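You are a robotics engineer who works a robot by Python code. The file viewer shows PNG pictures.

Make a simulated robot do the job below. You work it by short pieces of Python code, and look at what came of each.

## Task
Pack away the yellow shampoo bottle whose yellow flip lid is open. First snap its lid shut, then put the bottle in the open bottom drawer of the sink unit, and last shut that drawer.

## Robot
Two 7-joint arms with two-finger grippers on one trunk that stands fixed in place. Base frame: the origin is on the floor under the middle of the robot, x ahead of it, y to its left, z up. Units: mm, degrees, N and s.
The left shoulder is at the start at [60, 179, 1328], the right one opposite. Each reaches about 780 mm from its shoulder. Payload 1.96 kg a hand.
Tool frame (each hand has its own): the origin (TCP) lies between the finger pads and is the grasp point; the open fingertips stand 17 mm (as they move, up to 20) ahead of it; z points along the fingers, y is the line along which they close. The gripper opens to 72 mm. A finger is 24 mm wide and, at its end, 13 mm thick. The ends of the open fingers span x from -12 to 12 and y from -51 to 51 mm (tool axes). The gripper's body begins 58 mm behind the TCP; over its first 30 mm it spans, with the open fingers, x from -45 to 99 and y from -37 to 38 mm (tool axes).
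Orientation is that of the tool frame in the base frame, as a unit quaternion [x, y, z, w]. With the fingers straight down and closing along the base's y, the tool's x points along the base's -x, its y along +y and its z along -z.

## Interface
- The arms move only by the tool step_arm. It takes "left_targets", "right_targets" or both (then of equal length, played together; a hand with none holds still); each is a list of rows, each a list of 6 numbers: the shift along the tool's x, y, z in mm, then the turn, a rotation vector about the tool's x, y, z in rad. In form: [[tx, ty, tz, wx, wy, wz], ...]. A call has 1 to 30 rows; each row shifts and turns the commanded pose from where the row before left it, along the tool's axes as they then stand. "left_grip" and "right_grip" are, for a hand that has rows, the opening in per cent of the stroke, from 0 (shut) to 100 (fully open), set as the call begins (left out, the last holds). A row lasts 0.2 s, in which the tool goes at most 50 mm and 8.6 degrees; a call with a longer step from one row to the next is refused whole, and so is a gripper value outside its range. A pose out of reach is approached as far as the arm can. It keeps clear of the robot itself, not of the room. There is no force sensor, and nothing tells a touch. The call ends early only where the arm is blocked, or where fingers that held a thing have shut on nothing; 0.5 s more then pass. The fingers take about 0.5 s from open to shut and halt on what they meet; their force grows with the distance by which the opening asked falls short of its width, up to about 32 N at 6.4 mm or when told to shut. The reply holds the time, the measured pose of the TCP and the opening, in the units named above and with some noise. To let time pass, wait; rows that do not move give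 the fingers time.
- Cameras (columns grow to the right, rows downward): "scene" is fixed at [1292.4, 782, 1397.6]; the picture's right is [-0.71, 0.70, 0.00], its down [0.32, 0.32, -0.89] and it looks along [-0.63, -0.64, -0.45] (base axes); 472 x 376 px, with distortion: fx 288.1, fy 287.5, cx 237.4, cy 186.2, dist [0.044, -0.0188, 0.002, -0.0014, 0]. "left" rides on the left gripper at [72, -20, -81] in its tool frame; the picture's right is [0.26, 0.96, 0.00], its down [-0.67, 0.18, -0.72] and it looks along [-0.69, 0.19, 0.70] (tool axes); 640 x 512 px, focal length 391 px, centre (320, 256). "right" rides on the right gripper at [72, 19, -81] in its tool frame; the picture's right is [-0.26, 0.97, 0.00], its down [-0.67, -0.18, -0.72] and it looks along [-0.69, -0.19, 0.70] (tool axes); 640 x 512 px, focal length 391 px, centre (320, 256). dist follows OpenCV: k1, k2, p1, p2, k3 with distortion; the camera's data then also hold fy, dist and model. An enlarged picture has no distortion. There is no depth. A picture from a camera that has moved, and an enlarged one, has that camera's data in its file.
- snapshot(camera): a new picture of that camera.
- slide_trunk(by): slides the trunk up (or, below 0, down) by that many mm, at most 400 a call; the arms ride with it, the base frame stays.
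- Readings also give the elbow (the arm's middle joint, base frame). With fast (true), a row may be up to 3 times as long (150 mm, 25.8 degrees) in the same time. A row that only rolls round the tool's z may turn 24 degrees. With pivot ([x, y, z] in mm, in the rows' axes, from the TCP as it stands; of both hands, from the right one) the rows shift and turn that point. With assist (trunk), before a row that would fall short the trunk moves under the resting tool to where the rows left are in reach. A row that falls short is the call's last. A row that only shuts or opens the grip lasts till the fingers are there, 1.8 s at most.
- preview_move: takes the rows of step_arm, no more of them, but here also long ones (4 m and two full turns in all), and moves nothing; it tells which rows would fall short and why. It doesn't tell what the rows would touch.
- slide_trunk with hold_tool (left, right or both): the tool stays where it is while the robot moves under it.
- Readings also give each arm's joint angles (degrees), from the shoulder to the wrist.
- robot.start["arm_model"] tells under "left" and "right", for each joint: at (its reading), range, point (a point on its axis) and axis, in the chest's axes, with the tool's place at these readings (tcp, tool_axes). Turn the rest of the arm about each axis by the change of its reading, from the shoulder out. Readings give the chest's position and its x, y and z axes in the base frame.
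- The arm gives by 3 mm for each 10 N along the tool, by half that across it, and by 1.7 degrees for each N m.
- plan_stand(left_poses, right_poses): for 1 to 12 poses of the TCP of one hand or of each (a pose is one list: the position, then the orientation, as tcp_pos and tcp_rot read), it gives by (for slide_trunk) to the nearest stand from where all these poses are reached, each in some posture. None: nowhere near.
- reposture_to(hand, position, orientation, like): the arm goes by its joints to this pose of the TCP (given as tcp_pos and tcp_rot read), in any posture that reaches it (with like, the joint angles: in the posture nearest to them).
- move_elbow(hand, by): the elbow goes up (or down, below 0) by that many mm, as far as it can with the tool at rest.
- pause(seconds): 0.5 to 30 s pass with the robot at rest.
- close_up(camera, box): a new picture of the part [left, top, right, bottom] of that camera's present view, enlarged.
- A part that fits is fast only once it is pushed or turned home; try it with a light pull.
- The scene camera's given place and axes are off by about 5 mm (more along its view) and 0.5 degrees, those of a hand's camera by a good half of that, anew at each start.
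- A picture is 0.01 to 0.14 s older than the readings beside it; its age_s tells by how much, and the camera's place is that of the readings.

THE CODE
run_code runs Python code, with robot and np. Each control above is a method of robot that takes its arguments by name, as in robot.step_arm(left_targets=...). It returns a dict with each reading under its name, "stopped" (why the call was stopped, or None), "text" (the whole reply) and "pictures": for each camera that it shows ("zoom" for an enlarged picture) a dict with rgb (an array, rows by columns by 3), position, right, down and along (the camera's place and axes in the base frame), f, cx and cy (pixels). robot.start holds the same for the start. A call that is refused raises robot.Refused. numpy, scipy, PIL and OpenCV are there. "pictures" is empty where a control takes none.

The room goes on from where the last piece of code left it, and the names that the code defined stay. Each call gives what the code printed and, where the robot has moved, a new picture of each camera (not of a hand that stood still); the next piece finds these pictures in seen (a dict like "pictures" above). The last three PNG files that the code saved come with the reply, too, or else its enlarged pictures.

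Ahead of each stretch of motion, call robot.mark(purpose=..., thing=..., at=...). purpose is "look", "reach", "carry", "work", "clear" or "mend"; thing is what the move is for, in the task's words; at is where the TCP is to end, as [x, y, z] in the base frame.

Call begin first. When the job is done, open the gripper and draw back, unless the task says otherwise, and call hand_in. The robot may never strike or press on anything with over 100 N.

Request:
begin()

```text
The code runs in /workdir/runs/start0.
time_s: 0.0
left_tcp_pos: [521.1, 199.1, 1386.4]
left_tcp_rot: [0.0, 1.0, 0.0, 0.0]
left_grip_width: 72.0
left_joint angles: [34.2, 31.9, 50.3, 68.6, 156.0, -89.6, -168.5]
left_elbow: [208.1, 247.5, 1546.6]
right_tcp_pos: [397.0, -190.2, 1255.8]
right_tcp_rot: [0.001, 1.0, -0.001, 0.001]
right_grip_width: 72.0
right_joint angles: [1.8, 4.8, -0.3, 119.9, 0.0, 55.0, -2.1]
right_elbow: [117.7, -180.1, 1594.3]
trunk travel left (down, up): [-873.0, 117.0]
chest position: [1.1, -1.0, 1328.8]
chest axes: [[1.0, 0.0, -0.0018], [0.0, 1.0, -0.0002], [0.0018, 0.0002, 1.0]]
at 0 s; pictures: scene, right, left
```

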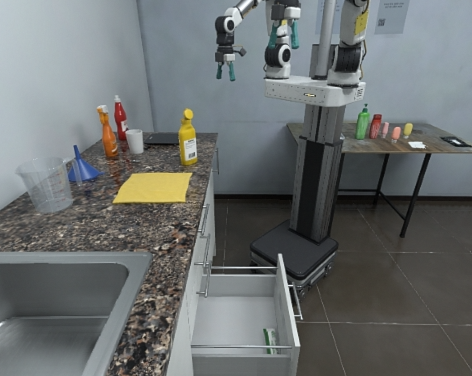

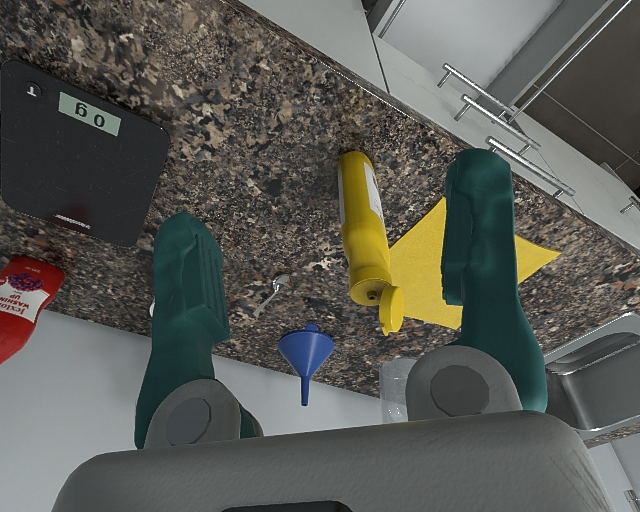

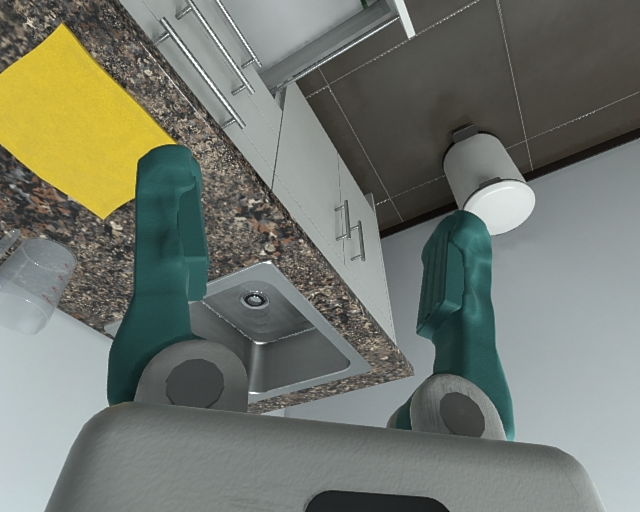

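```python
import json
from PIL import Image
s=robot.start
print(s.keys())
for k,p in s['pictures'].items():
    print(k,{a:(b if a!='rgb' else b.shape) for a,b in p.items()})
print(json.dumps(s['arm_model']))
z1=robot.close_up(camera='scene',box=[150,95,230,175])
z2=robot.close_up(camera='scene',box=[170,240,330,376])
z3=robot.close_up(camera='right',box=[320,250,430,350])
print(z1['text'])
print({a:(b if a!='rgb' else b.shape) for a,b in z1['pictures']['zoom'].items()})
```

```text
dict_keys(['stopped', 'text', 'time_s', 'left_tcp_pos', 'left_tcp_rot', 'left_grip_width', 'left_joint angles', 'left_elbow', 'right_tcp_pos', 'right_tcp_rot', 'right_grip_width', 'right_joint angles', 'right_elbow', 'trunk travel left (down, up)', 'chest position', 'chest axes', 'pictures', 'arm_model'])
scene {'position': array([1292.4,  782. , 1397.6]), 'right': array([-0.711 ,  0.7032,  0.    ]), 'down': array([ 0.3158,  0.3193, -0.8935]), 'along': array([-0.6283, -0.6353, -0.449 ]), 'f': 288.1, 'cx': 237.4, 'cy': 186.2, 'fy': 287.5, 'dist': array([ 0.044 , -0.0188,  0.002 , -0.0014,  0.    ]), 'model': 'radial', 'age_s': 0.024, 'rgb': (376, 472, 3)}
right {'position': array([ 324.8, -172.3, 1335.4]), 'right': array([ 0.2609,  0.9654, -0.    ]), 'down': array([ 0.6722, -0.1816,  0.7178]), 'along': array([ 0.6929, -0.1873, -0.6963]), 'f': 390.7, 'cx': 320.0, 'cy': 256.0, 'age_s': 0.025, 'rgb': (512, 640, 3)}
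left {'position': array([ 449.6,  178.3, 1466.5]), 'right': array([-2.623e-01,  9.649e-01, -5.000e-04]), 'down': array([0.6749, 0.184 , 0.7146]), 'along': array([ 0.6897,  0.1871, -0.6996]), 'f': 390.7, 'cx': 320.0, 'cy': 256.0, 'age_s': 0.031, 'rgb': (512, 640, 3)}
{"left": {"at": [34.24, 31.88, 50.29, 68.62, 156.04, -89.64, -168.46], "range": [[-129.0, 129.0], [-18.0, 155.0], [-147.0, 147.0], [2.0, 147.0], [-164.0, 164.0], [-115.0, 55.0], [-172.0, 172.0]], "point": [[57.8, 178.4, -99.5], [57.6, 178.3, 0.5], [92.8, 202.4, 69.4], [205.5, 247.1, 218.4], [306.6, 240.8, 249.7], [515.2, 198.3, 249.1], [515.4, 198.3, 179.1]], "axis": [[-0.0018, -0.0002, 1.0], [-0.5627, 0.8267, -0.0009], [-0.435, -0.297, -0.85], [0.1812, 0.8958, -0.4057], [-0.9799, 0.1995, 0.0029], [-0.1995, -0.9799, -0.0004], [-0.0034, 0.0003, 1.0]], "slides": [false, false, false, false, false, false, false], "tcp": [515.8, 198.3, 61.1], "tool_axes": [[-1.0, -0.0005, -0.0034], [-0.0005, 1.0, -0.0003], [0.0034, -0.0003, -1.0]]}, "right": {"at": [1.84, 4.84, -0.3, 119.9, -0.04, 54.97, -2.12], "range": [[-129.0, 129.0], [-18.0, 155.0], [-147.0, 147.0], [2.0, 147.0], [-164.0, 164.0], [-115.0, 55.0], [-172.0, 172.0]], "point": [[57.8, -178.7, -99.5], [57.6, -178.8, 0.5], [64.3, -179.0, 81.2], [114.3, -180.8, 266.6], [216.3, -184.6, 238.1], [391.4, -191.2, 117.1], [391.8, -191.3, 47.1]], "axis": [[0.0018, 0.0002, -1.0], [0.032, 0.9995, 0.0002], [0.0825, -0.0029, 0.9966], [0.0373, 0.9993, -0.0002], [0.8222, -0.0308, -0.5683], [0.0368, 0.9993, -0.0008], [0.0069, -0.0011, -1.0]], "slides": [false, false, false, false, false, false, false], "tcp": [392.6, -191.4, -70.9], "tool_axes": [[-1.0, -0.0002, -0.0069], [-0.0002, 1.0, -0.0011], [0.0069, -0.0011, -1.0]]}}
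4.71 times; it has an f, cx and cy of its own
{'position': array([1292.4,  782. , 1397.6]), 'right': array([-0.711 ,  0.7032,  0.    ]), 'down': array([ 0.3158,  0.3193, -0.8935]), 'along': array([-0.6283, -0.6353, -0.449 ]), 'f': 1356.4, 'cx': 457.9, 'cy': 429.2, 'age_s': 0.024, 'rgb': (376, 472, 3)}
at 0 s; pictures: 002_zoom.png, 003_zoom.png, 004_zoom.png
```

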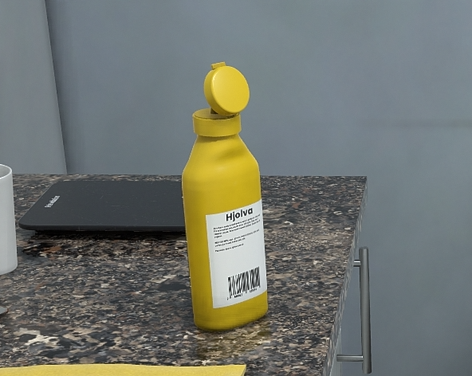

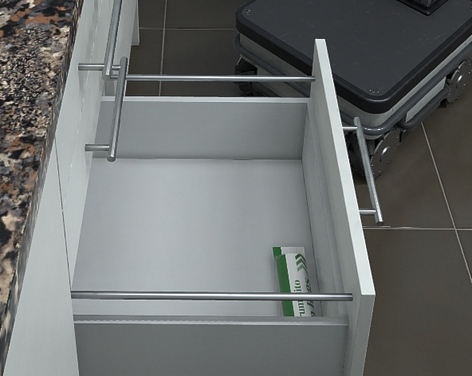

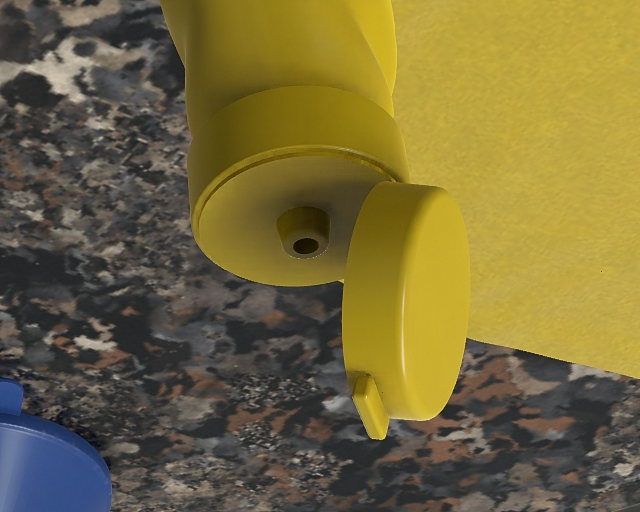

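```python
import cv2
from scipy.spatial.transform import Rotation as R
from scipy.optimize import least_squares
np.set_printoptions(precision=3,suppress=True,linewidth=150)
def ray(p,u,v):
    fy=p.get('fy',p['f'])
    if 'dist' in p:
        K=np.array([[p['f'],0,p['cx']],[0,fy,p['cy']],[0,0,1]])
        x,y=cv2.undistortPoints(np.array([[[u,v]]],float),K,np.array(p['dist']))[0,0]
    else:
        x=(u-p['cx'])/p['f'];y=(v-p['cy'])/fy
    d=x*p['right']+y*p['down']+p['along']
    return np.array(p['position'],float),d/np.linalg.norm(d)
def proj(p,X):
    X=np.atleast_2d(X)-p['position']
    c=np.stack([X@p['right'],X@p['down'],X@p['along']],1)
    fy=p.get('fy',p['f'])
    if 'dist' in p:
        K=np.array([[p['f'],0,p['cx']],[0,fy,p['cy']],[0,0,1]])
        return cv2.projectPoints(c,np.zeros(3),np.zeros(3),K,np.array(p['dist']))[0][:,0]
    return np.stack([p['f']*c[:,0]/c[:,2]+p['cx'],fy*c[:,1]/c[:,2]+p['cy']],1)
def tri(*obs):
    A=np.zeros((3,3));b=np.zeros(3);rs=[]
    for p,u,v in obs:
        o,d=ray(p,u,v);M=np.eye(3)-np.outer(d,d);A+=M;b+=M@o;rs.append((o,M))
    X=np.linalg.solve(A,b)
    return X,[round(float(np.linalg.norm(M@(X-o))),1) for o,M in rs]
def onz(p,u,v,z):
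    o,d=ray(p,u,v);return o+d*(z-o[2])/d[2]
def zoom(cam,box): return robot.close_up(camera=cam,box=box)['pictures']['zoom']
S0,R0,L0=[s['pictures'][k] for k in('scene','right','left')]
Zb=z1['pictures']['zoom'];Zd=z2['pictures']['zoom'];Zrc=z3['pictures']['zoom']
Zc=zoom('scene',[170,104,205,132])
Zrb=zoom('right',[270,140,470,340])
Zrh=zoom('right',[400,0,640,210])
```

```text
at 0 s; pictures: 005_zoom.png, 006_zoom.png, 007_zoom.png
```

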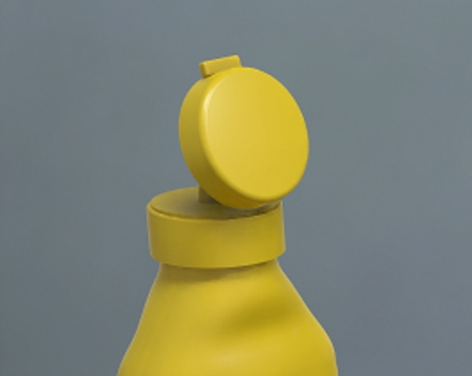

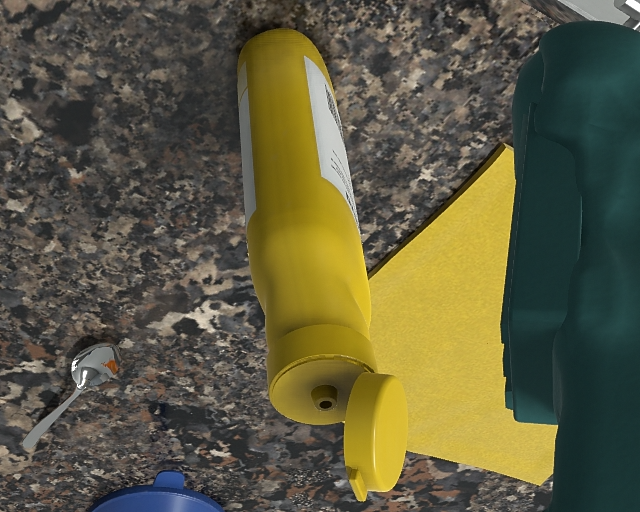

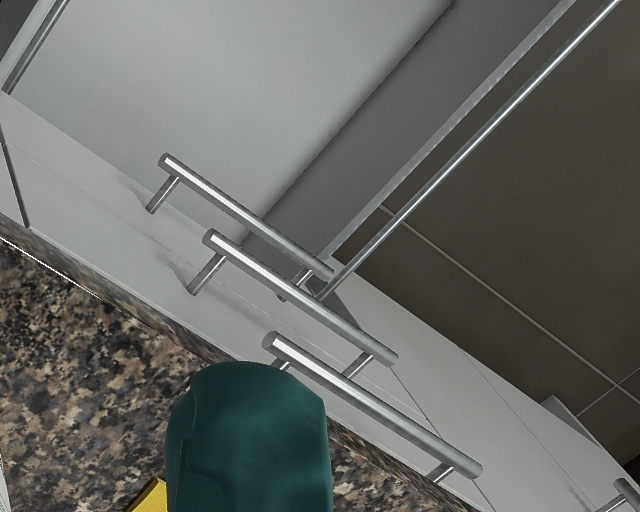

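```python
Zld=zoom('left',[130,0,430,200])
Zs2=zoom('scene',[340,95,440,155])
Zs3=zoom('scene',[60,85,200,195])
```

```text
at 0 s; pictures: 008_zoom.png, 009_zoom.png, 010_zoom.png
```

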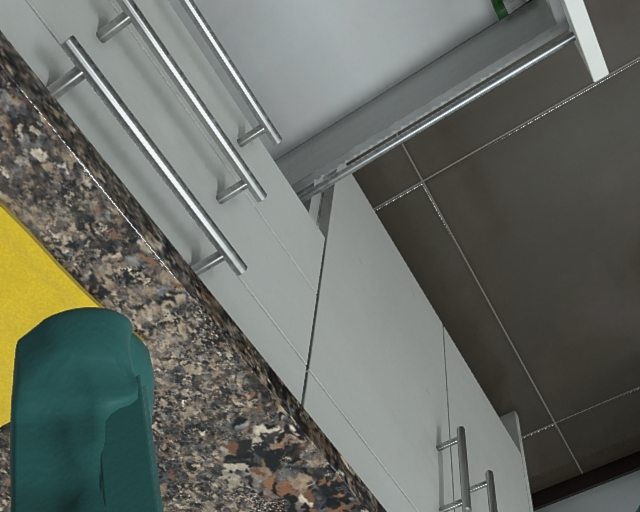

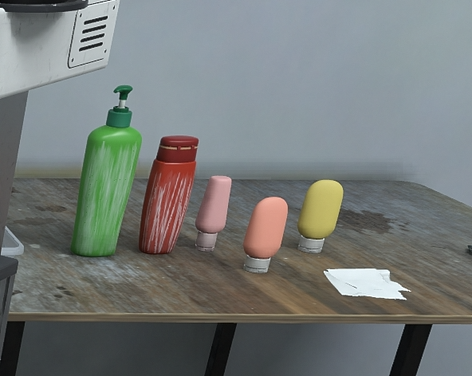

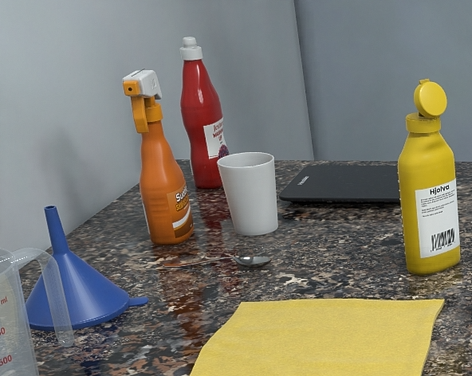

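```python
print('tab near',tri((Zc,238,57),(Zrc,366,378)))
print('tab far',tri((Zc,203,63),(Zrc,378,436)))
print('lid top centre',tri((Zc,256,134),(Zrc,436,303)))
print('cap top centre',tri((Zc,215,203),(Zrc,300,220)))
print('cloth A',tri((Zs3,444,299),(Zrb,503,144),(L0,62,23)))
print('cloth B',tri((S0,185,202),(R0,560,253)))
print('cloth C',tri((S0,113,203),(R0,459,329),(L0,105,218)))
print('h1 near', tri((Zrh,270,341),(Zld,71,42)))
print('h1 far', tri((Zrh,476,470),(Zld,241,270),(Zd,105,76)))
print('h1 far', tri((Zrh,476,470),(Zld,241,270)))
print('h2 far', tri((Zrh,393,359),(Zld,262,197)),tri((Zrh,393,359),(Zld,262,197),(Zd,105,76)))
print('h3 far', tri((Zrh,329,274),(Zld,279,140)),tri((Zrh,329,274),(Zld,279,140),(Zd,111,158)))
print('h3 near', tri((Zrh,165,161),(Zd,124,59)))
print('front top corner (left) outer',tri((Zld,609,75),(Zd,375,294)))
print('front top corner (left) inner',tri((Zld,594,82),(Zd,361,294)))
print('rail at front',tri((Zld,573,36),(Zd,353,297)))
```

```text
tab near (array([ 603.385, -194.319, 1153.364]), [4.6, 4.6])
tab far (array([ 617.333, -194.048, 1154.452]), [3.5, 3.5])
lid top centre (array([ 609.604, -180.767, 1134.771]), [3.1, 3.1])
cap top centre (array([ 611.524, -202.16 , 1110.797]), [3.0, 3.0])
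cloth A (array([672.945, -98.386, 921.572]), [5.4, 3.1, 5.1])
cloth B (array([829.127,  68.259, 919.48 ]), [1.6, 1.6])
cloth C (array([1000.364,  -82.54 ,  920.296]), [5.9, 1.6, 4.3])
h1 near (array([678.773,  -5.755, 800.715]), [1.7, 1.7])
h1 far (array([857.234, 155.726, 736.536]), [18.6, 27.6, 24.4])
h1 far (array([816.355, 132.771, 804.303]), [0.5, 0.5])
h2 far (array([816.114, 132.734, 658.644]), [0.8, 0.8]) (array([813.116, 129.607, 666.705]), [1.6, 4.2, 4.7])
h3 far (array([816.626, 133.129, 510.47 ]), [1.5, 1.5]) (array([812.83 , 129.801, 521.299]), [1.3, 4.8, 4.5])
h3 near (array([674.956, -10.583, 524.863]), [2.0, 2.0])
front top corner (left) outer (array([675.886, 470.456, 449.081]), [2.2, 2.2])
front top corner (left) inner (array([687.19 , 457.767, 447.478]), [2.3, 2.3])
rail at front (array([662.207, 431.924, 389.547]), [1.0, 1.0])
at 0 s; pictures: none, as the robot has not moved
```

```python
Zg1=zoom('scene',[195,30,265,90])
Zg2=zoom('scene',[250,0,320,60])
Zd2=zoom('scene',[255,245,335,365])
def T(r,h):
    return np.array(r[h+'_tcp_pos'],float),R.from_quat(r[h+'_tcp_rot']).as_matrix()
for h,Z in(('right',Zg1),('left',Zg2)):
    p,M=T(s,h)
    print(h,proj(Z,[p+M@np.array([0,sy*43,17]) for sy in(-1,1)]))
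```

```text
right [[171.775 320.876]
 [257.049 332.512]]
left [[156.059 318.524]
 [302.935 322.74 ]]
at 0 s; pictures: 011_zoom.png, 012_zoom.png, 013_zoom.png
```

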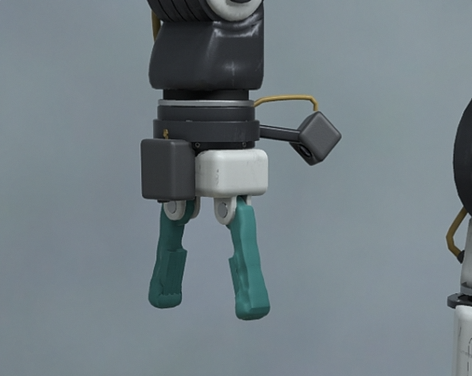

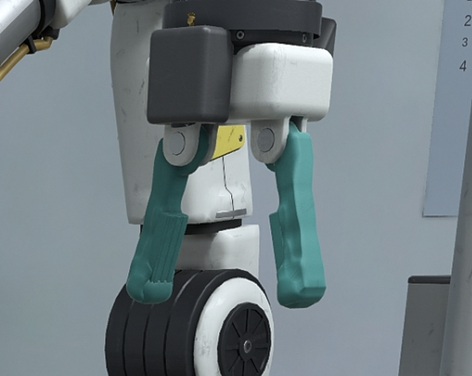

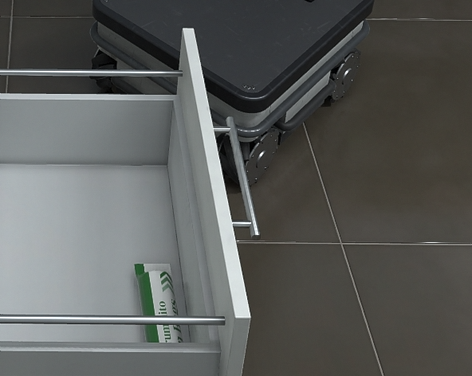

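```python
def tag(p,c): p['cam']=c; return p
for p in (S0,Zb,Zd,Zc,Zs2,Zs3,Zg1,Zg2,Zd2): tag(p,'scene')
for p in (R0,Zrc,Zrb,Zrh): tag(p,'right')
for p in (L0,Zld): tag(p,'left')
def zoom(cam,box): return tag(robot.close_up(camera=cam,box=box)['pictures']['zoom'],cam)
CAL={c:np.zeros(6) for c in('scene','right','left')}
def C(p,cal=None):
    d=(cal or CAL)[p['cam']]
    M=np.stack([p['right'],p['down'],p['along']],1)
    q=dict(p);M2=M@R.from_rotvec(np.radians(d[3:])).as_matrix()
    q['position']=p['position']+M@d[:3];q['right'],q['down'],q['along']=M2.T
    return q
known=[]
p,M=T(s,'right');known+=[(Zg1,166,305,p+M@[0,-43,17]),(Zg1,252,318,p+M@[0,43,17])]
p,M=T(s,'left');known+=[(Zg2,150,301,p+M@[0,-43,17]),(Zg2,301,305,p+M@[0,43,17])]
tracks=[[(Zc,238,57),(Zrc,366,378)],[(Zc,203,63),(Zrc,378,436)],[(Zc,256,134),(Zrc,436,303)],[(Zc,215,203),(Zrc,300,220)],
[(Zs3,444,299),(Zrb,503,144),(L0,62,23)],[(S0,185,202),(R0,560,253)],[(S0,113,203),(R0,459,329),(L0,105,218)],
[(Zrh,270,341),(Zld,71,42)],[(Zrh,476,470),(Zld,241,270)],[(Zrh,393,359),(Zld,262,197),(Zd,105,76)],[(Zrh,329,274),(Zld,279,140),(Zd,111,158)],[(Zrh,165,161),(Zd,124,59)],
[(Zld,609,75),(Zd,375,294)],[(Zld,594,82),(Zd,361,294)],[(Zld,573,36),(Zd,353,297)]]
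def ba():
    cams=list(CAL)
    X0=np.array([tri(*[(C(p),u,v) for p,u,v in t])[0] for t in tracks])
    def res(x):
        cal={c:x[6*i:6*i+6] for i,c in enumerate(cams)};X=x[18:].reshape(-1,3);r=[]
        for c in cams:
            k=1 if c=='scene' else .55
            r+=list(cal[c]/(k*np.array([4,4,7,.4,.4,.4])))
        for p,u,v,P in known: r+=list((proj(C(p,cal),P)[0]-[u,v])/p['f']/0.0015)
        for t,P in zip(tracks,X):
            for p,u,v in t: r+=list((proj(C(p,cal),P)[0]-[u,v])/max(p['f']*0.001,0.8))
        return np.array(r)
    o=least_squares(res,np.r_[np.concatenate([CAL[c] for c in cams]),X0.ravel()],loss='soft_l1')
    for i,c in enumerate(cams): CAL[c]=o.x[6*i:6*i+6]
    print(CAL,o.cost)
    return o.x[18:].reshape(-1,3)
X=ba()
for t,P in zip(tracks,X): print(P,tri(*[(C(p),u,v) for p,u,v in t])[1])
```

```text
{'scene': array([ 1.293,  2.392,  2.418, -0.274,  0.107, -0.065]), 'right': array([ 1.421, -1.176, -0.245,  0.043, -0.08 ,  0.143]), 'left': array([-0.795,  0.109, -3.394, -0.062,  0.009, -0.101])} 10.294614751259495
[ 604.086 -191.244 1146.852] [0.9, 0.9]
[ 618.459 -191.551 1148.817] [0.3, 0.3]
[ 611.153 -178.116 1129.014] [0.5, 0.5]
[ 612.881 -199.762 1104.875] [0.5, 0.5]
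[673.057 -98.119 916.201] [0.4, 1.1, 1.2]
[831.451  71.922 914.981] [0.9, 0.9]
[1000.866  -82.19   917.334] [0.4, 0.8, 0.8]
[676.382  -6.484 804.703] [0.6, 0.6]
[814.615 131.78  806.692] [0.4, 0.4]
[814.357 131.597 661.839] [0.5, 0.3, 0.8]
[814.212 131.688 515.67 ] [0.3, 0.8, 0.6]
[675.833  -6.384 517.443] [0.1, 0.1]
[675.838 473.49  441.105] [0.0, 0.0]
[687.219 460.726 439.532] [0.0, 0.0]
[662.459 434.54  380.7  ] [1.5, 1.5]
at 0 s; pictures: none, as the robot has not moved
```

```python
A=np.array([1,1,0])/2**.5;N=np.array([-1,1,0])/2**.5;UP=np.array([0,0,1.])
def an(P): return np.array([P@A,P@N,P[2]])
def W(a,n,z): return a*A+n*N+z*UP
def onpl(p,u,v,nrm,c):
    o,d=ray(C(p),u,v);return o+d*(c-o@nrm)/(d@nrm)
for i in (7,8,9,10,11,12,13,14): print(i,an(X[i]))
print('counter corner',an(onz(C(Zb),367,176,913)),an(onz(C(Zb),325,375,913)),an(onz(C(R0),240,2,913)),an(onz(C(L0),413,375,913)))
print('front top near-robot corner',an(onz(C(Zd2),194,28,440)),an(onz(C(Zd2),183,28,440)))
aa=an(onz(C(Zd2),183,28,440))[0];nn=an(X[13])[1]
print('rail near robot at front',an(onpl(Zd2,182,73,N,nn)))
print('side top at front',an(onpl(Zd2,174,99,N,nn)))
print('floor corner',an(onpl(Zd2,168,166,N,nn)))
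print('handle foot',an(onpl(Zd2,214,130,N,nn+18)),an(onpl(Zd2,233,224,N,nn+18)))
zz=onpl(Zd2,233,224,N,nn+18)[2]
print('handle ends',an(onz(C(Zd2),230,120,zz)),an(onz(C(Zd2),256,236,zz)))
print('h3 foot',an(onz(C(Zd),85,147,516)))
print('bottle base scene',[onz(C(Zb),u,v,914) for u,v in((195,322),(205,330),(220,331),(245,325),(262,317),(268,308))])
print('bottle base right',[onz(C(Zrb),u,v,914) for u,v in((245,45),(260,33),(280,28),(300,33),(316,47))])
Zb2=zoom('scene',[165,130,210,170])
Zrb2=zoom('right',[315,145,415,235])
Zrb3=zoom('right',[315,210,415,300])
```

```text
7 [ 473.69  -482.859  804.703]
8 [ 669.202 -482.837  806.692]
9 [ 668.891 -482.784  661.839]
10 [ 668.852 -482.617  515.67 ]
11 [ 473.372 -482.4    517.443]
12 [ 812.697 -143.082  441.105]
13 [ 811.72  -160.154  439.532]
14 [ 775.695 -161.163  380.7  ]
counter corner [-170.784 -478.3    913.   ] [ 418.419 -476.2    913.   ] [  91.863 -469.762  913.   ] [1508.538 -484.812  913.   ]
front top near-robot corner [ 330.475 -141.334  440.   ] [ 330.588 -158.571  440.   ]
rail near robot at front [ 364.056 -160.154  378.56 ]
side top at front [ 310.957 -160.154  272.751]
floor corner [ 305.828 -160.154  111.396]
handle foot [ 541.816 -142.154  441.11 ] [ 693.26  -142.154  442.362]
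handle ends [ 524.752 -117.643  442.362] [ 710.015 -117.46   442.362]
h3 foot [ 649.907 -521.049  516.   ]
bottle base scene [array([ 644.322, -213.836,  914.   ]), array([ 648.892, -191.615,  914.   ]), array([ 640.535, -180.115,  914.   ]), array([ 615.736, -175.649,  914.   ]), array([ 592.722, -180.215,  914.   ]), array([ 574.917, -194.213,  914.   ])]
bottle base right [array([ 581.517, -214.296,  914.   ]), array([ 577.069, -205.955,  914.   ]), array([ 576.958, -196.256,  914.   ]), array([ 582.083, -187.638,  914.   ]), array([ 591.585, -181.659,  914.   ])]
at 0 s; pictures: 014_zoom.png, 015_zoom.png, 016_zoom.png
```

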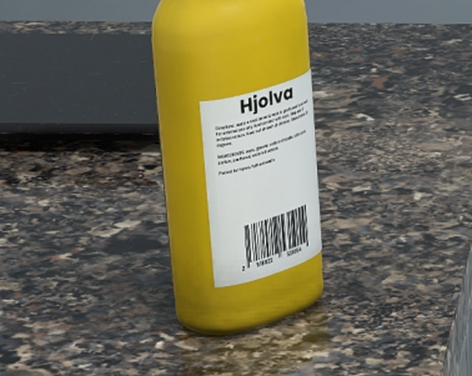

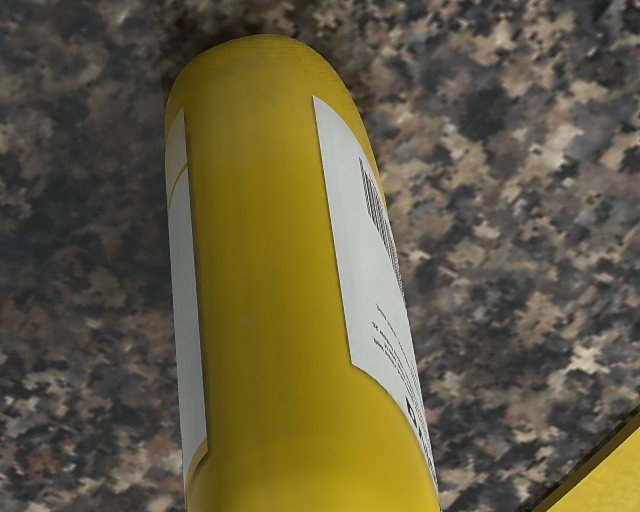

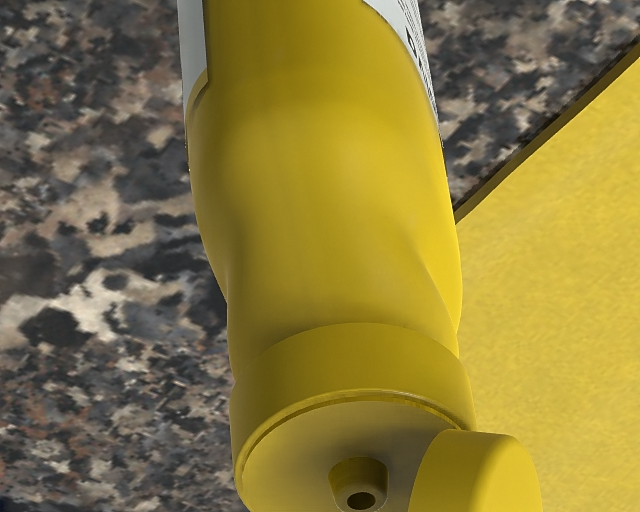

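```python
def circ(c,e1,e2,r,n=240):
    t=np.linspace(0,2*np.pi,n);return c+r*np.outer(np.cos(t),e1)+r*np.outer(np.sin(t),e2)
def model(x):
    cx,cy,zt,r,hc,yaw,ang,hl,hz,hr=x
    ex=np.array([np.cos(yaw),np.sin(yaw),0]);ey=np.cross(UP,ex)
    c=np.array([cx,cy,zt]);H=c+ey*(r+hr)+UP*hz
    u=-ey*np.cos(ang)+UP*np.sin(ang);nn=ey*np.sin(ang)+UP*np.cos(ang)
    lc=H+u*(r+hr)
    return dict(top=circ(c,ex,ey,r),bot=circ(c-UP*hc,ex,ey,r),lin=circ(lc,ex,u,r),lout=circ(lc+nn*hl,ex,u,r-.5))
obs=[(Zc,'top',[(148,208),(160,218),(185,222),(215,222),(250,217),(275,208),(165,194),(190,188)]),
(Zc,'bot',[(152,256),(165,264),(200,269),(240,267),(270,260),(285,249)]),
(Zc,'lin',[(179,125),(184,98),(198,80),(184,160),(200,188),(225,206)]),
(Zc,'lout',[(245,68),(275,78),(300,108),(309,145),(300,182),(280,199)]),
(Zrc,'top',[(191,215),(205,255),(240,276),(300,286),(215,176),(255,152),(305,143),(360,151),(395,174)]),
(Zrc,'bot',[(205,122),(245,96),(300,85),(350,92),(388,115)]),
(Zrc,'lin',[(372,188),(353,230),(343,290),(343,340),(351,385)]),
(Zrc,'lout',[(445,189),(462,220),(470,280),(467,345),(452,395),(428,419)])]
def res(x):
    m=model(x);r=[]
    for p,k,pts in obs:
        q=proj(C(p),m[k])
        a,b=q[:-1],q[1:]
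        for pt in pts:
            t=np.clip(((pt-a)*(b-a)).sum(1)/((b-a)**2).sum(1),0,1)
            r.append(np.min(np.linalg.norm(a+t[:,None]*(b-a)-pt,axis=1)))
    return np.array(r)
o=least_squares(res,[612,-199,1104,21,16,0,1.7,10,1,0],x_scale=[1,1,1,1,1,.02,.02,1,1,1])
print(o.x,np.degrees(o.x[5:7]),np.sqrt(np.mean(o.fun**2)))
bm=o.x
def overlay(p,curves,name,cal=True):
    im=np.ascontiguousarray(p['rgb']).copy()
    for c in curves:
        q=proj(C(p) if cal else p,c)
        if len(q)==1: cv2.circle(im,tuple(int(v) for v in q[0]),3,(255,0,0),-1)
        else: cv2.polylines(im,[np.int32(q*16)],False,(255,0,0),1,cv2.LINE_AA,4)
    if name: Image.fromarray(im).save(name)
    return im
def sup(z,a=38,b=22,e=2.8,yaw=None):
    yaw=bm[5] if yaw is None else yaw
    t=np.linspace(0,2*np.pi,120);ex=np.array([np.cos(yaw),np.sin(yaw),0]);ey=np.cross(UP,ex)
    f=lambda v:np.sign(v)*abs(v)**(2/e)
    return np.array([bm[0],bm[1],z])+np.outer(a*f(np.cos(t)),ex)+np.outer(b*f(np.sin(t)),ey)
cur=list(model(bm).values())+[sup(z) for z in(918,980,1045)]
overlay(Zb,cur,'a.png');overlay(Zrb,cur,'b.png');overlay(Zrc,cur,'c.png')
print(tri((C(Zb2),313,69),(C(Zrb2),351,364)),tri((C(Zb2),322,250),(C(Zrb2),314,95)),tri((C(Zb2),306,205),(C(Zrb2),368,214)))
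```

```text
[ 611.583 -199.813 1104.426   19.584   14.639   -0.002    1.263   19.303   11.771  -12.613] [-0.1   72.354] 6.329123664551861
(array([ 579.413, -186.689, 1023.927]), [0.9, 0.9]) (array([ 580.318, -186.807,  936.197]), [0.2, 0.2]) (array([ 592.62 , -180.243,  963.436]), [0.4, 0.4])
at 0 s; pictures: a.png, b.png, c.png
```

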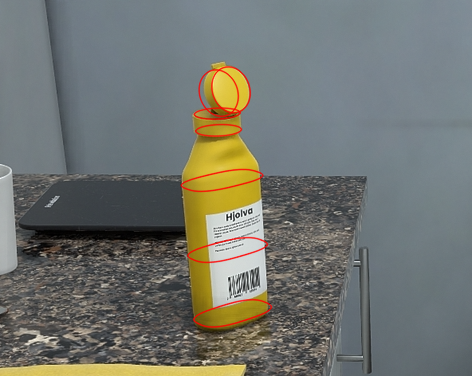

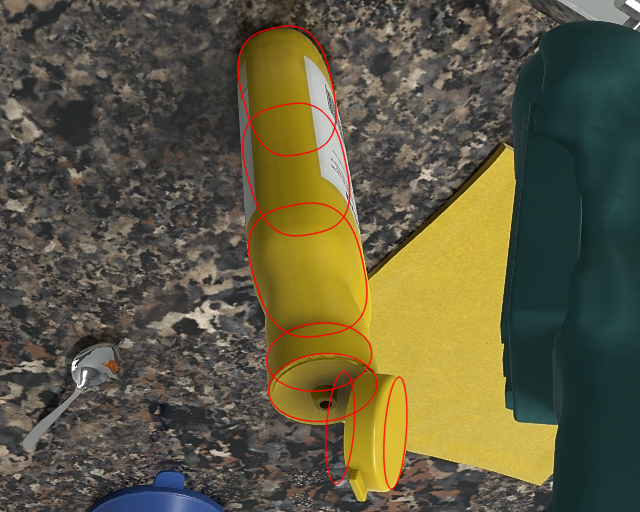

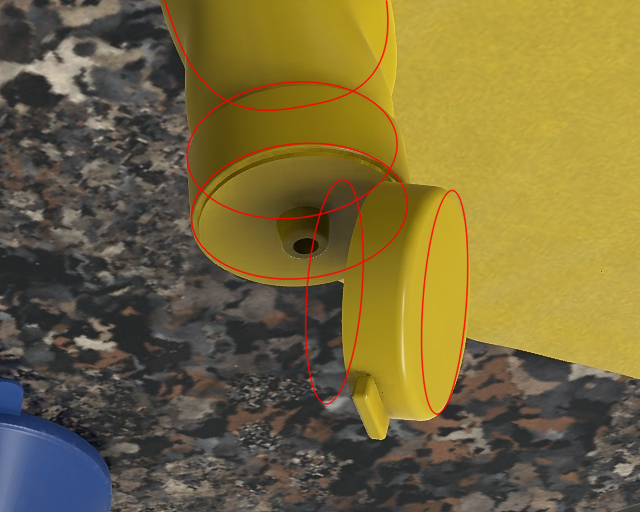

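```python
best=None
for y0 in(-.05,0,.05,.1):
  for a0 in(1.2,1.3,1.4):
    o=least_squares(res,[612,-199.5,1104,19.6,14.5,y0,a0,10,1,0],x_scale=[1,1,1,1,1,.02,.02,1,1,1])
    if best is None or o.cost<best.cost: best=o
o=best;bm=o.x
print(o.x,np.degrees(o.x[5:7]),np.sqrt(np.mean(o.fun**2)))
cur=list(model(bm).values())+[sup(z,37,22.5,2.6) for z in(918,980,1045)]
overlay(Zc,cur,'a.png');overlay(Zrb,cur,'b.png');overlay(Zrc,cur,'c.png')
print('back label edge',onz(C(Zrb2),183,108,936.2),onz(C(Zrb2),206,443,1024))
```

```text
[ 613.285 -199.544 1103.998   20.319   14.251    0.089    1.233   10.141    3.848   -1.873] [ 5.083 70.641] 1.3538249870611812
back label edge [ 576.405 -213.705  936.2  ] [ 591.566 -216.301 1024.   ]
at 0 s; pictures: a.png, b.png, c.png
```

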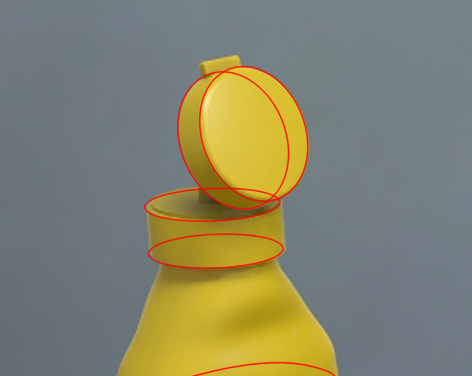

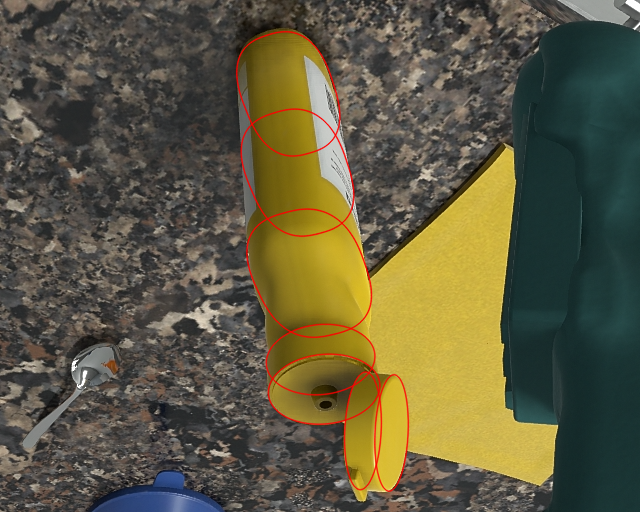

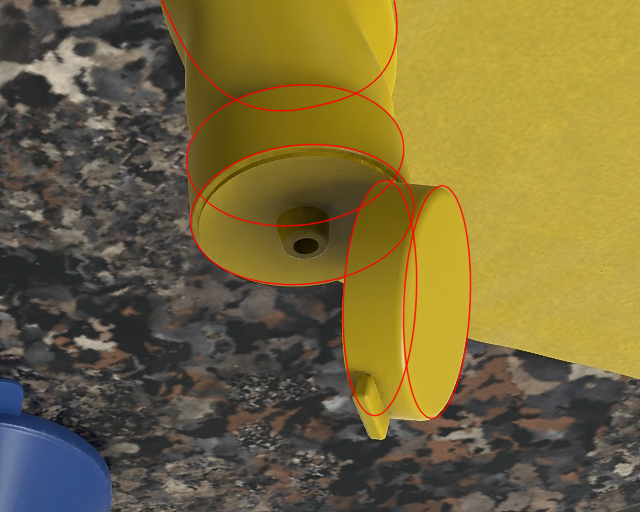

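```python
def box(p,M,x0,x1,y0,y1,z0,z1):
    c=[]
    for z in(z0,z1): c.append(np.array([[x0,y0,z],[x1,y0,z],[x1,y1,z],[x0,y1,z],[x0,y0,z]]))
    for x in(x0,x1):
        for y in(y0,y1): c.append(np.array([[x,y,z0],[x,y,z1]]))
    return [p+k@M.T for k in c]
Zg3=zoom('scene',[175,0,290,92])
for h,Z,nm in(('right',Zg1,'a.png'),('left',Zg2,'b.png'),('right',Zg3,'c.png')):
    p,M=T(s,h)
    cur=box(p,M,-45,25,-37,37,-58,-88)+[circ(p+M@[0,0,z],M[:,0],M[:,1],40) for z in(-110,-150,-188)]
    im=overlay(Z,cur,None);Image.fromarray(im).resize((944,752),Image.LANCZOS).save(nm)
```

```text
at 0 s; pictures: a.png, b.png, c.png
```

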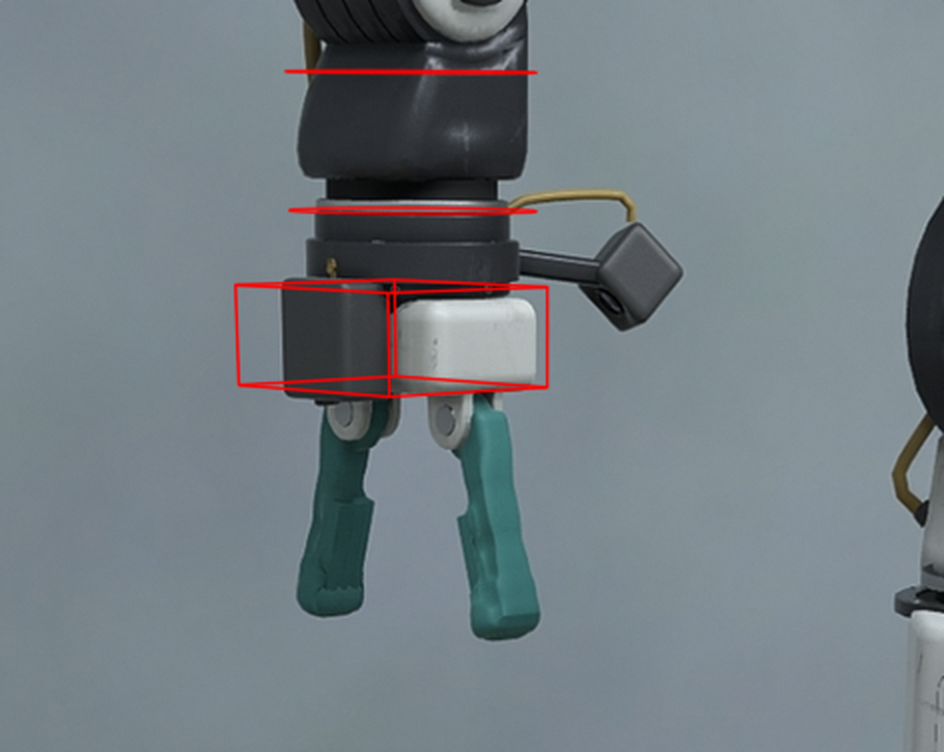

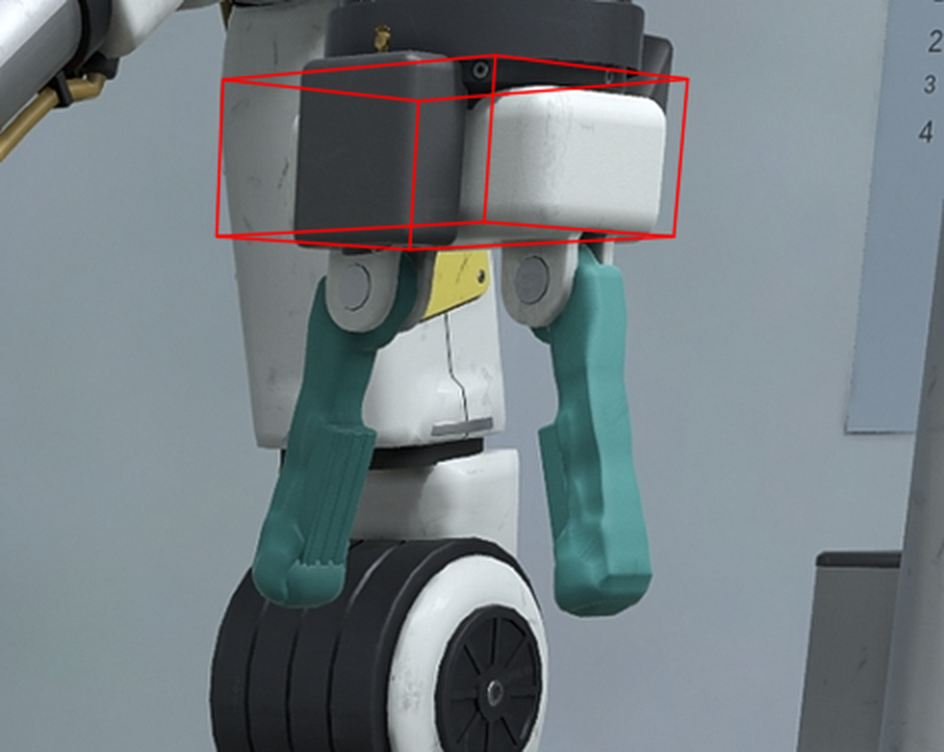

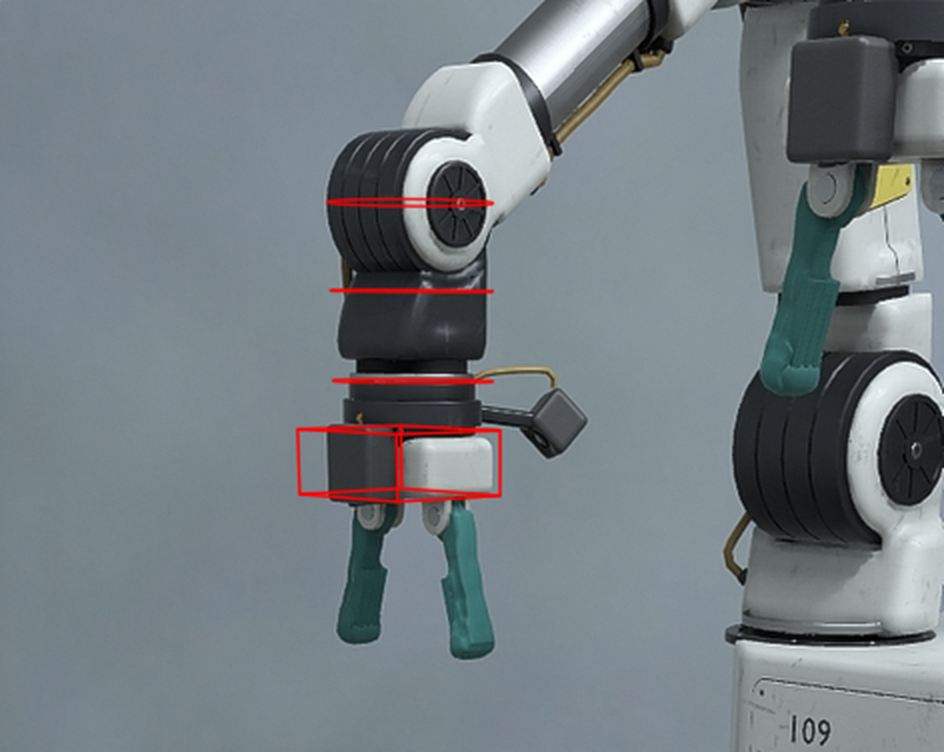

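```python
AM=s['arm_model']
def fk(h,q,chest=np.array([1.1,-1,1328.8])):
    m=AM[h];Rm=np.eye(3);t=np.zeros(3);pts=[]
    for i in range(7):
        P=np.array(m['point'][i]);ax=np.array(m['axis'][i])
        pts.append(Rm@P+t)
        Ri=R.from_rotvec(ax/np.linalg.norm(ax)*np.radians(q[i]-m['at'][i])).as_matrix()
        t=Rm@(P-Ri@P)+t;Rm=Rm@Ri
    return Rm@np.array(m['tcp'])+t+chest,Rm@np.array(m['tool_axes']).T,np.array(pts)+chest
def ik(h,p,M,q0,cz=1328.8):
    rg=np.array(AM[h]['range']);q0=np.clip(np.array(q0,float),rg[:,0]+.01,rg[:,1]-.01);ch=np.array([1.1,-1,cz])
    def f(q):
        a,B,_=fk(h,q,ch);return np.r_[a-p,200*R.from_matrix(B@M.T).as_rotvec(),.01*(q-q0)]
    o=least_squares(f,q0,bounds=(rg[:,0],rg[:,1]))
    return o.x,np.linalg.norm(o.fun[:6]),fk(h,o.x,ch)[2]
def ori(az,pitch,roll=0):
    az,p=np.radians([az,pitch]);e=np.array([np.cos(az),np.sin(az),0])
    z=e*np.cos(p)-UP*np.sin(p);y=np.cross(UP,e);x=np.cross(y,z)
    return np.stack([x,y,z],1)@R.from_euler('z',roll,degrees=True).as_matrix()
def pose(p,M): return [float(v) for v in np.r_[p,R.from_matrix(M).as_quat()]]
def rows_of(p,M,poses):
    out=[]
    for p2,M2 in poses:
        out.append([float(v) for v in np.r_[M.T@(p2-p),R.from_matrix(M.T@M2).as_rotvec()]]);p,M=p2,M2
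    return out
from scipy.spatial.transform import Slerp
from scipy.special import comb
def bez(ctrl,M0,M1,n,turn_by=1.0,ease=True):
    ctrl=np.array(ctrl,float);k=len(ctrl)-1;u=np.linspace(0,1,400)
    P=sum(comb(k,i)*np.outer((1-u)**(k-i)*u**i,ctrl[i]) for i in range(k+1))
    L=np.r_[0,np.cumsum(np.linalg.norm(np.diff(P,axis=0),axis=1)+1e-9)];L/=L[-1]
    sl=Slerp([0,1],R.from_matrix([M0,M1]));out=[]
    e=(lambda t:.3*t+.7*(3*t*t-2*t**3)) if ease else (lambda t:t)
    for i in range(1,n+1):
        t=i/n;w=e(t)
        out.append((np.array([np.interp(w,L,P[:,j]) for j in range(3)]),sl(min(1,e(min(1,t/turn_by)))).as_matrix()))
    return out
yaw=4.5
BX=np.array([np.cos(np.radians(yaw)),np.sin(np.radians(yaw)),0]);BY=np.cross(UP,BX)
B=np.array([613,-199.5,0])
Mg=ori(yaw,32);pg=B-4*BX+1047*UP
q,e,pts=ik('right',pg,Mg,s['right_joint angles']);print('grasp',q,e,pts[[3,5]]);qg=q
for az,pt in((-45,45),(-55,40),(-60,40),(-65,35),(-70,30),(-55,50)):
    q,e,pts=ik('left',B+1130*UP-5*BY,ori(az,pt),s['left_joint angles']);print(az,pt,q,round(e,1),pts[3],pts[5])
for a,n,az in((600,-330,30),(580,-340,25),(570,-350,20)):
    for cz in(560,600,640):
        q,e,pts=ik('right',W(a,n,314),ori(az,32),qg,cz);print(a,n,az,cz,q,round(e,1),an(pts[3]),an(pts[5]))
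    print(robot.plan_stand(right_poses=[pose(W(a,n,314),ori(az,32))])['text'])
p,M=T(s,'right');print(robot.preview_move(right_targets=rows_of(p,M,[(pg,Mg)]))['text'])
p,M=T(s,'left');print(robot.preview_move(left_targets=rows_of(p,M,[(B+1130*UP-5*BY,ori(-60,40))]))['text'])
```

```text
grasp [  9.536  61.482   5.363  98.808 -11.754 -37.554  -0.779] 0.004928489807062338 [[ 309.117 -218.556 1428.356]
 [ 450.121 -212.323 1146.714]]
-45 45 [ -14.116   72.537   37.287   56.187  130.798  -17.689 -169.196] 0.0 [ 311.227   92.259 1384.552] [ 519.376 -110.542 1262.968]
-55 40 [   1.371   90.905   75.228   59.283   90.076  -26.727 -172.   ] 6.0 [ 329.227  150.416 1316.736] [ 523.7    -88.238 1249.951]
-60 40 [   2.59    89.593   73.169   62.244   90.013  -24.373 -172.   ] 19.6 [ 329.951  156.527 1321.725] [ 518.106  -85.046 1247.727]
-65 35 [   4.616   88.472   69.283   65.924   90.003  -15.361 -172.   ] 29.9 [ 330.617  166.892 1324.795] [ 512.49   -73.475 1233.243]
-70 30 [   5.711   87.351   65.117   68.379   89.997   -6.068 -172.   ] 40.9 [ 330.818  173.077 1327.766] [ 508.121  -62.984 1217.881]
-55 50 [  -2.588   90.311   77.939   54.586   90.03   -39.    -172.   ] 15.6 [ 326.824  131.422 1321.117] [ 525.634 -107.779 1271.188]
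600 -330 30 560 [-34.781  80.775  -5.824  45.638   2.336  -4.068   4.626] 0.0 [ 181.373 -220.279  570.255] [ 446.037 -288.75   413.706]
600 -330 30 600 [-34.768  89.92   -7.14   35.853   3.193  -3.369   5.431] 0.0 [ 179.338 -220.818  567.011] [ 446.033 -288.749  413.707]
600 -330 30 640 [-33.44  105.47   -8.415  13.687  -8.286   3.118  18.211] 3.2 [ 159.442 -223.977  535.965] [ 442.958 -288.131  414.532]
by: -800.0
580 -340 25 560 [-38.98   76.614 -13.153  55.309  15.411  -8.225   1.372] 0.0 [ 182.403 -204.741  590.65 ] [ 430.218 -285.496  413.707]
580 -340 25 600 [-38.285  84.404 -13.14   48.075  19.168  -8.89   -1.486] 0.0 [ 183.523 -208.203  593.737] [ 430.214 -285.501  413.709]
580 -340 25 640 [-38.585  94.657 -17.55   36.551  24.013  -7.034  -1.06 ] 0.0 [ 177.977 -208.781  586.151] [ 430.207 -285.503  413.712]
by: -800.0
570 -350 20 560 [-44.241  76.82  -22.334  57.984  24.89   -7.908   3.648] 0.0 [ 184.243 -185.28   591.294] [ 425.538 -282.649  413.707]
570 -350 20 600 [-42.784  84.163 -21.459  51.181  31.785  -9.02   -2.536] 0.0 [ 185.487 -191.75   596.344] [ 425.531 -282.659  413.709]
570 -350 20 640 [-34.645  91.669  -5.418  40.862  47.951 -12.84  -34.597] 0.0 [ 178.278 -220.171  598.674] [ 425.495 -282.701  413.704]
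by: -800.0
every row is in reach
left hand would fall short: row 1 (row 1: joint 7 at its end (1 is at the shoulder); short by 60.0 mm and 10.0 degrees; another posture of the arm reaches the last pose; with assist the robot looks for a place from which the rows are in reach)
at 0 s; pictures: scene
```

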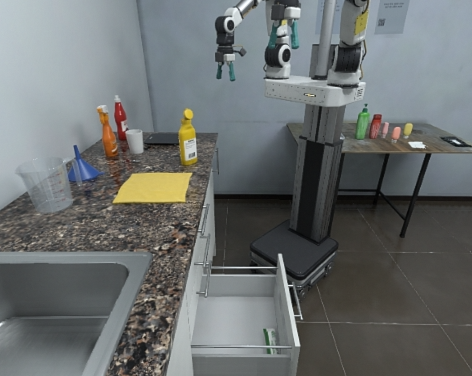

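```python
pl0,Ml0=T(s,'left')
for az,pt in((-35,50),(-45,50),(-55,45),(-60,40)):
  for roll in(-90,-60,-30,0,30,60,90):
    M=ori(az,pt,roll);p=B+1130*UP-5*BY
    q,e,pts=ik('left',p,M,s['left_joint angles'])
    print(az,pt,roll,q.round(),round(e,1),'elb',pts[3].round(),'cam',(p+M@[80,-22,-88]).round(),'turn',round(np.degrees(R.from_matrix(Ml0.T@M).magnitude())))
```

```text
-35 50 -90 [-30.  68.  10.  52. 163. -21. -81.] 0.0 elb [ 284.   41. 1397.] cam [ 535. -247. 1212.] turn 67
-35 50 -60 [ -26.   69.   18.   52.  149.  -22. -104.] 0.0 elb [ 291.   51. 1395.] cam [ 508. -229. 1184.] turn 47
-35 50 -30 [ -23.   71.   26.   52.  136.  -24. -127.] 0.0 elb [ 297.   61. 1390.] cam [ 497. -195. 1160.] turn 40
-35 50 0 [ -20.   72.   33.   52.  126.  -26. -153.] 0.0 elb [ 302.   70. 1385.] cam [ 504. -155. 1146.] turn 53
-35 50 30 [ -10.   82.   61.   54.   90.  -37. -172.] 3.8 elb [ 319.  102. 1352.] cam [ 529. -120. 1146.] turn 75
-35 50 60 [ -19.   67.   30.   65.   90.  -18. -172.] 30.2 elb [ 300.   78. 1407.] cam [ 563.  -98. 1159.] turn 101
-35 50 90 [ -49.   72.  -32.   52.   55.   26. -119.] 0.0 elb [ 247.  -11. 1385.] cam [ 599.  -97. 1183.] turn 129
-45 50 -90 [-22.  71.  22.  50. 163. -23. -98.] 0.0 elb [ 299.   64. 1389.] cam [ 529. -233. 1212.] turn 60
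-45 50 -60 [ -20.   72.   29.   50.  151.  -24. -122.] 0.0 elb [ 304.   73. 1385.] cam [ 505. -210. 1184.] turn 43
-45 50 -30 [ -17.   74.   36.   50.  140.  -25. -147.] 0.0 elb [ 308.   80. 1379.] cam [ 500. -175. 1160.] turn 43
-45 50 0 [ -14.   76.   44.   50.  128.  -28. -172.] 0.0 elb [ 313.   90. 1371.] cam [ 515. -137. 1146.] turn 60
-45 50 30 [  -7.   78.   55.   62.   90.  -28. -172.] 23.5 elb [ 321.  117. 1368.] cam [ 545. -106. 1146.] turn 84
-45 50 60 [ -22.   64.   19.   68.   90.   -4. -172.] 39.7 elb [ 293.   71. 1418.] cam [ 583.  -91. 1159.] turn 110
-45 50 90 [ -42.   71.  -22.   50.   54.   28. -134.] 0.0 elb [ 264.    9. 1389.] cam [ 618.  -96. 1183.] turn 138
-55 45 -90 [ -14.   74.   35.   52.  164.  -20. -118.] 0.0 elb [ 313.   94. 1378.] cam [ 521. -212. 1208.] turn 56
-55 45 -60 [ -12.   75.   40.   52.  155.  -21. -144.] 0.0 elb [ 316.   99. 1374.] cam [ 503. -187. 1177.] turn 45
-55 45 -30 [ -10.   77.   45.   52.  144.  -22. -168.] 0.0 elb [ 319.  106. 1367.] cam [ 506. -154. 1151.] turn 51
-55 45 0 [  -0.   91.   77.   57.   90.  -33. -172.] 10.5 elb [ 328.  141. 1319.] cam [ 527. -120. 1136.] turn 70
-55 45 30 [  -6.   74.   46.   67.   90.  -12. -172.] 33.0 elb [ 320.  124. 1383.] cam [ 562.  -95. 1135.] turn 94
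-55 45 60 [ -34.   69.  -10.   52.   61.   27. -128.] 0.0 elb [ 280.   33. 1393.] cam [ 601.  -86. 1150.] turn 120
-55 45 90 [ -33.   69.   -8.   52.   58.   27. -157.] 0.0 elb [ 282.   36. 1393.] cam [ 634.  -95. 1177.] turn 148
-60 40 -90 [  -8.   78.   45.   53.  164.  -19. -131.] 0.0 elb [ 321.  116. 1364.] cam [ 517. -198. 1203.] turn 58
-60 40 -60 [  -7.   79.   48.   53.  158.  -19. -157.] 0.0 elb [ 323.  119. 1360.] cam [ 503. -175. 1171.] turn 50
-60 40 -30 [  -3.   85.   63.   53.  129.  -23. -172.] 0.0 elb [ 327.  135. 1337.] cam [ 510. -143. 1142.] turn 58
-60 40 0 [   3.   90.   73.   62.   90.  -24. -172.] 19.6 elb [ 330.  157. 1322.] cam [ 535. -113. 1125.] turn 77
-60 40 30 [  -7.   72.   40.   68.   90.   -1. -172.] 32.7 elb [ 319.  123. 1387.] cam [ 572.  -91. 1125.] turn 100
-60 40 60 [ -28.   70.    1.   53.   64.   26. -144.] 0.0 elb [ 293.   54. 1391.] cam [ 611.  -84. 1141.] turn 126
-60 40 90 [ -25.   70.    6.   53.   58.   25. -172.] 0.0 elb [ 297.   61. 1391.] cam [ 642.  -94. 1170.] turn 153
at 0 s; pictures: none, as the robot has not moved
```

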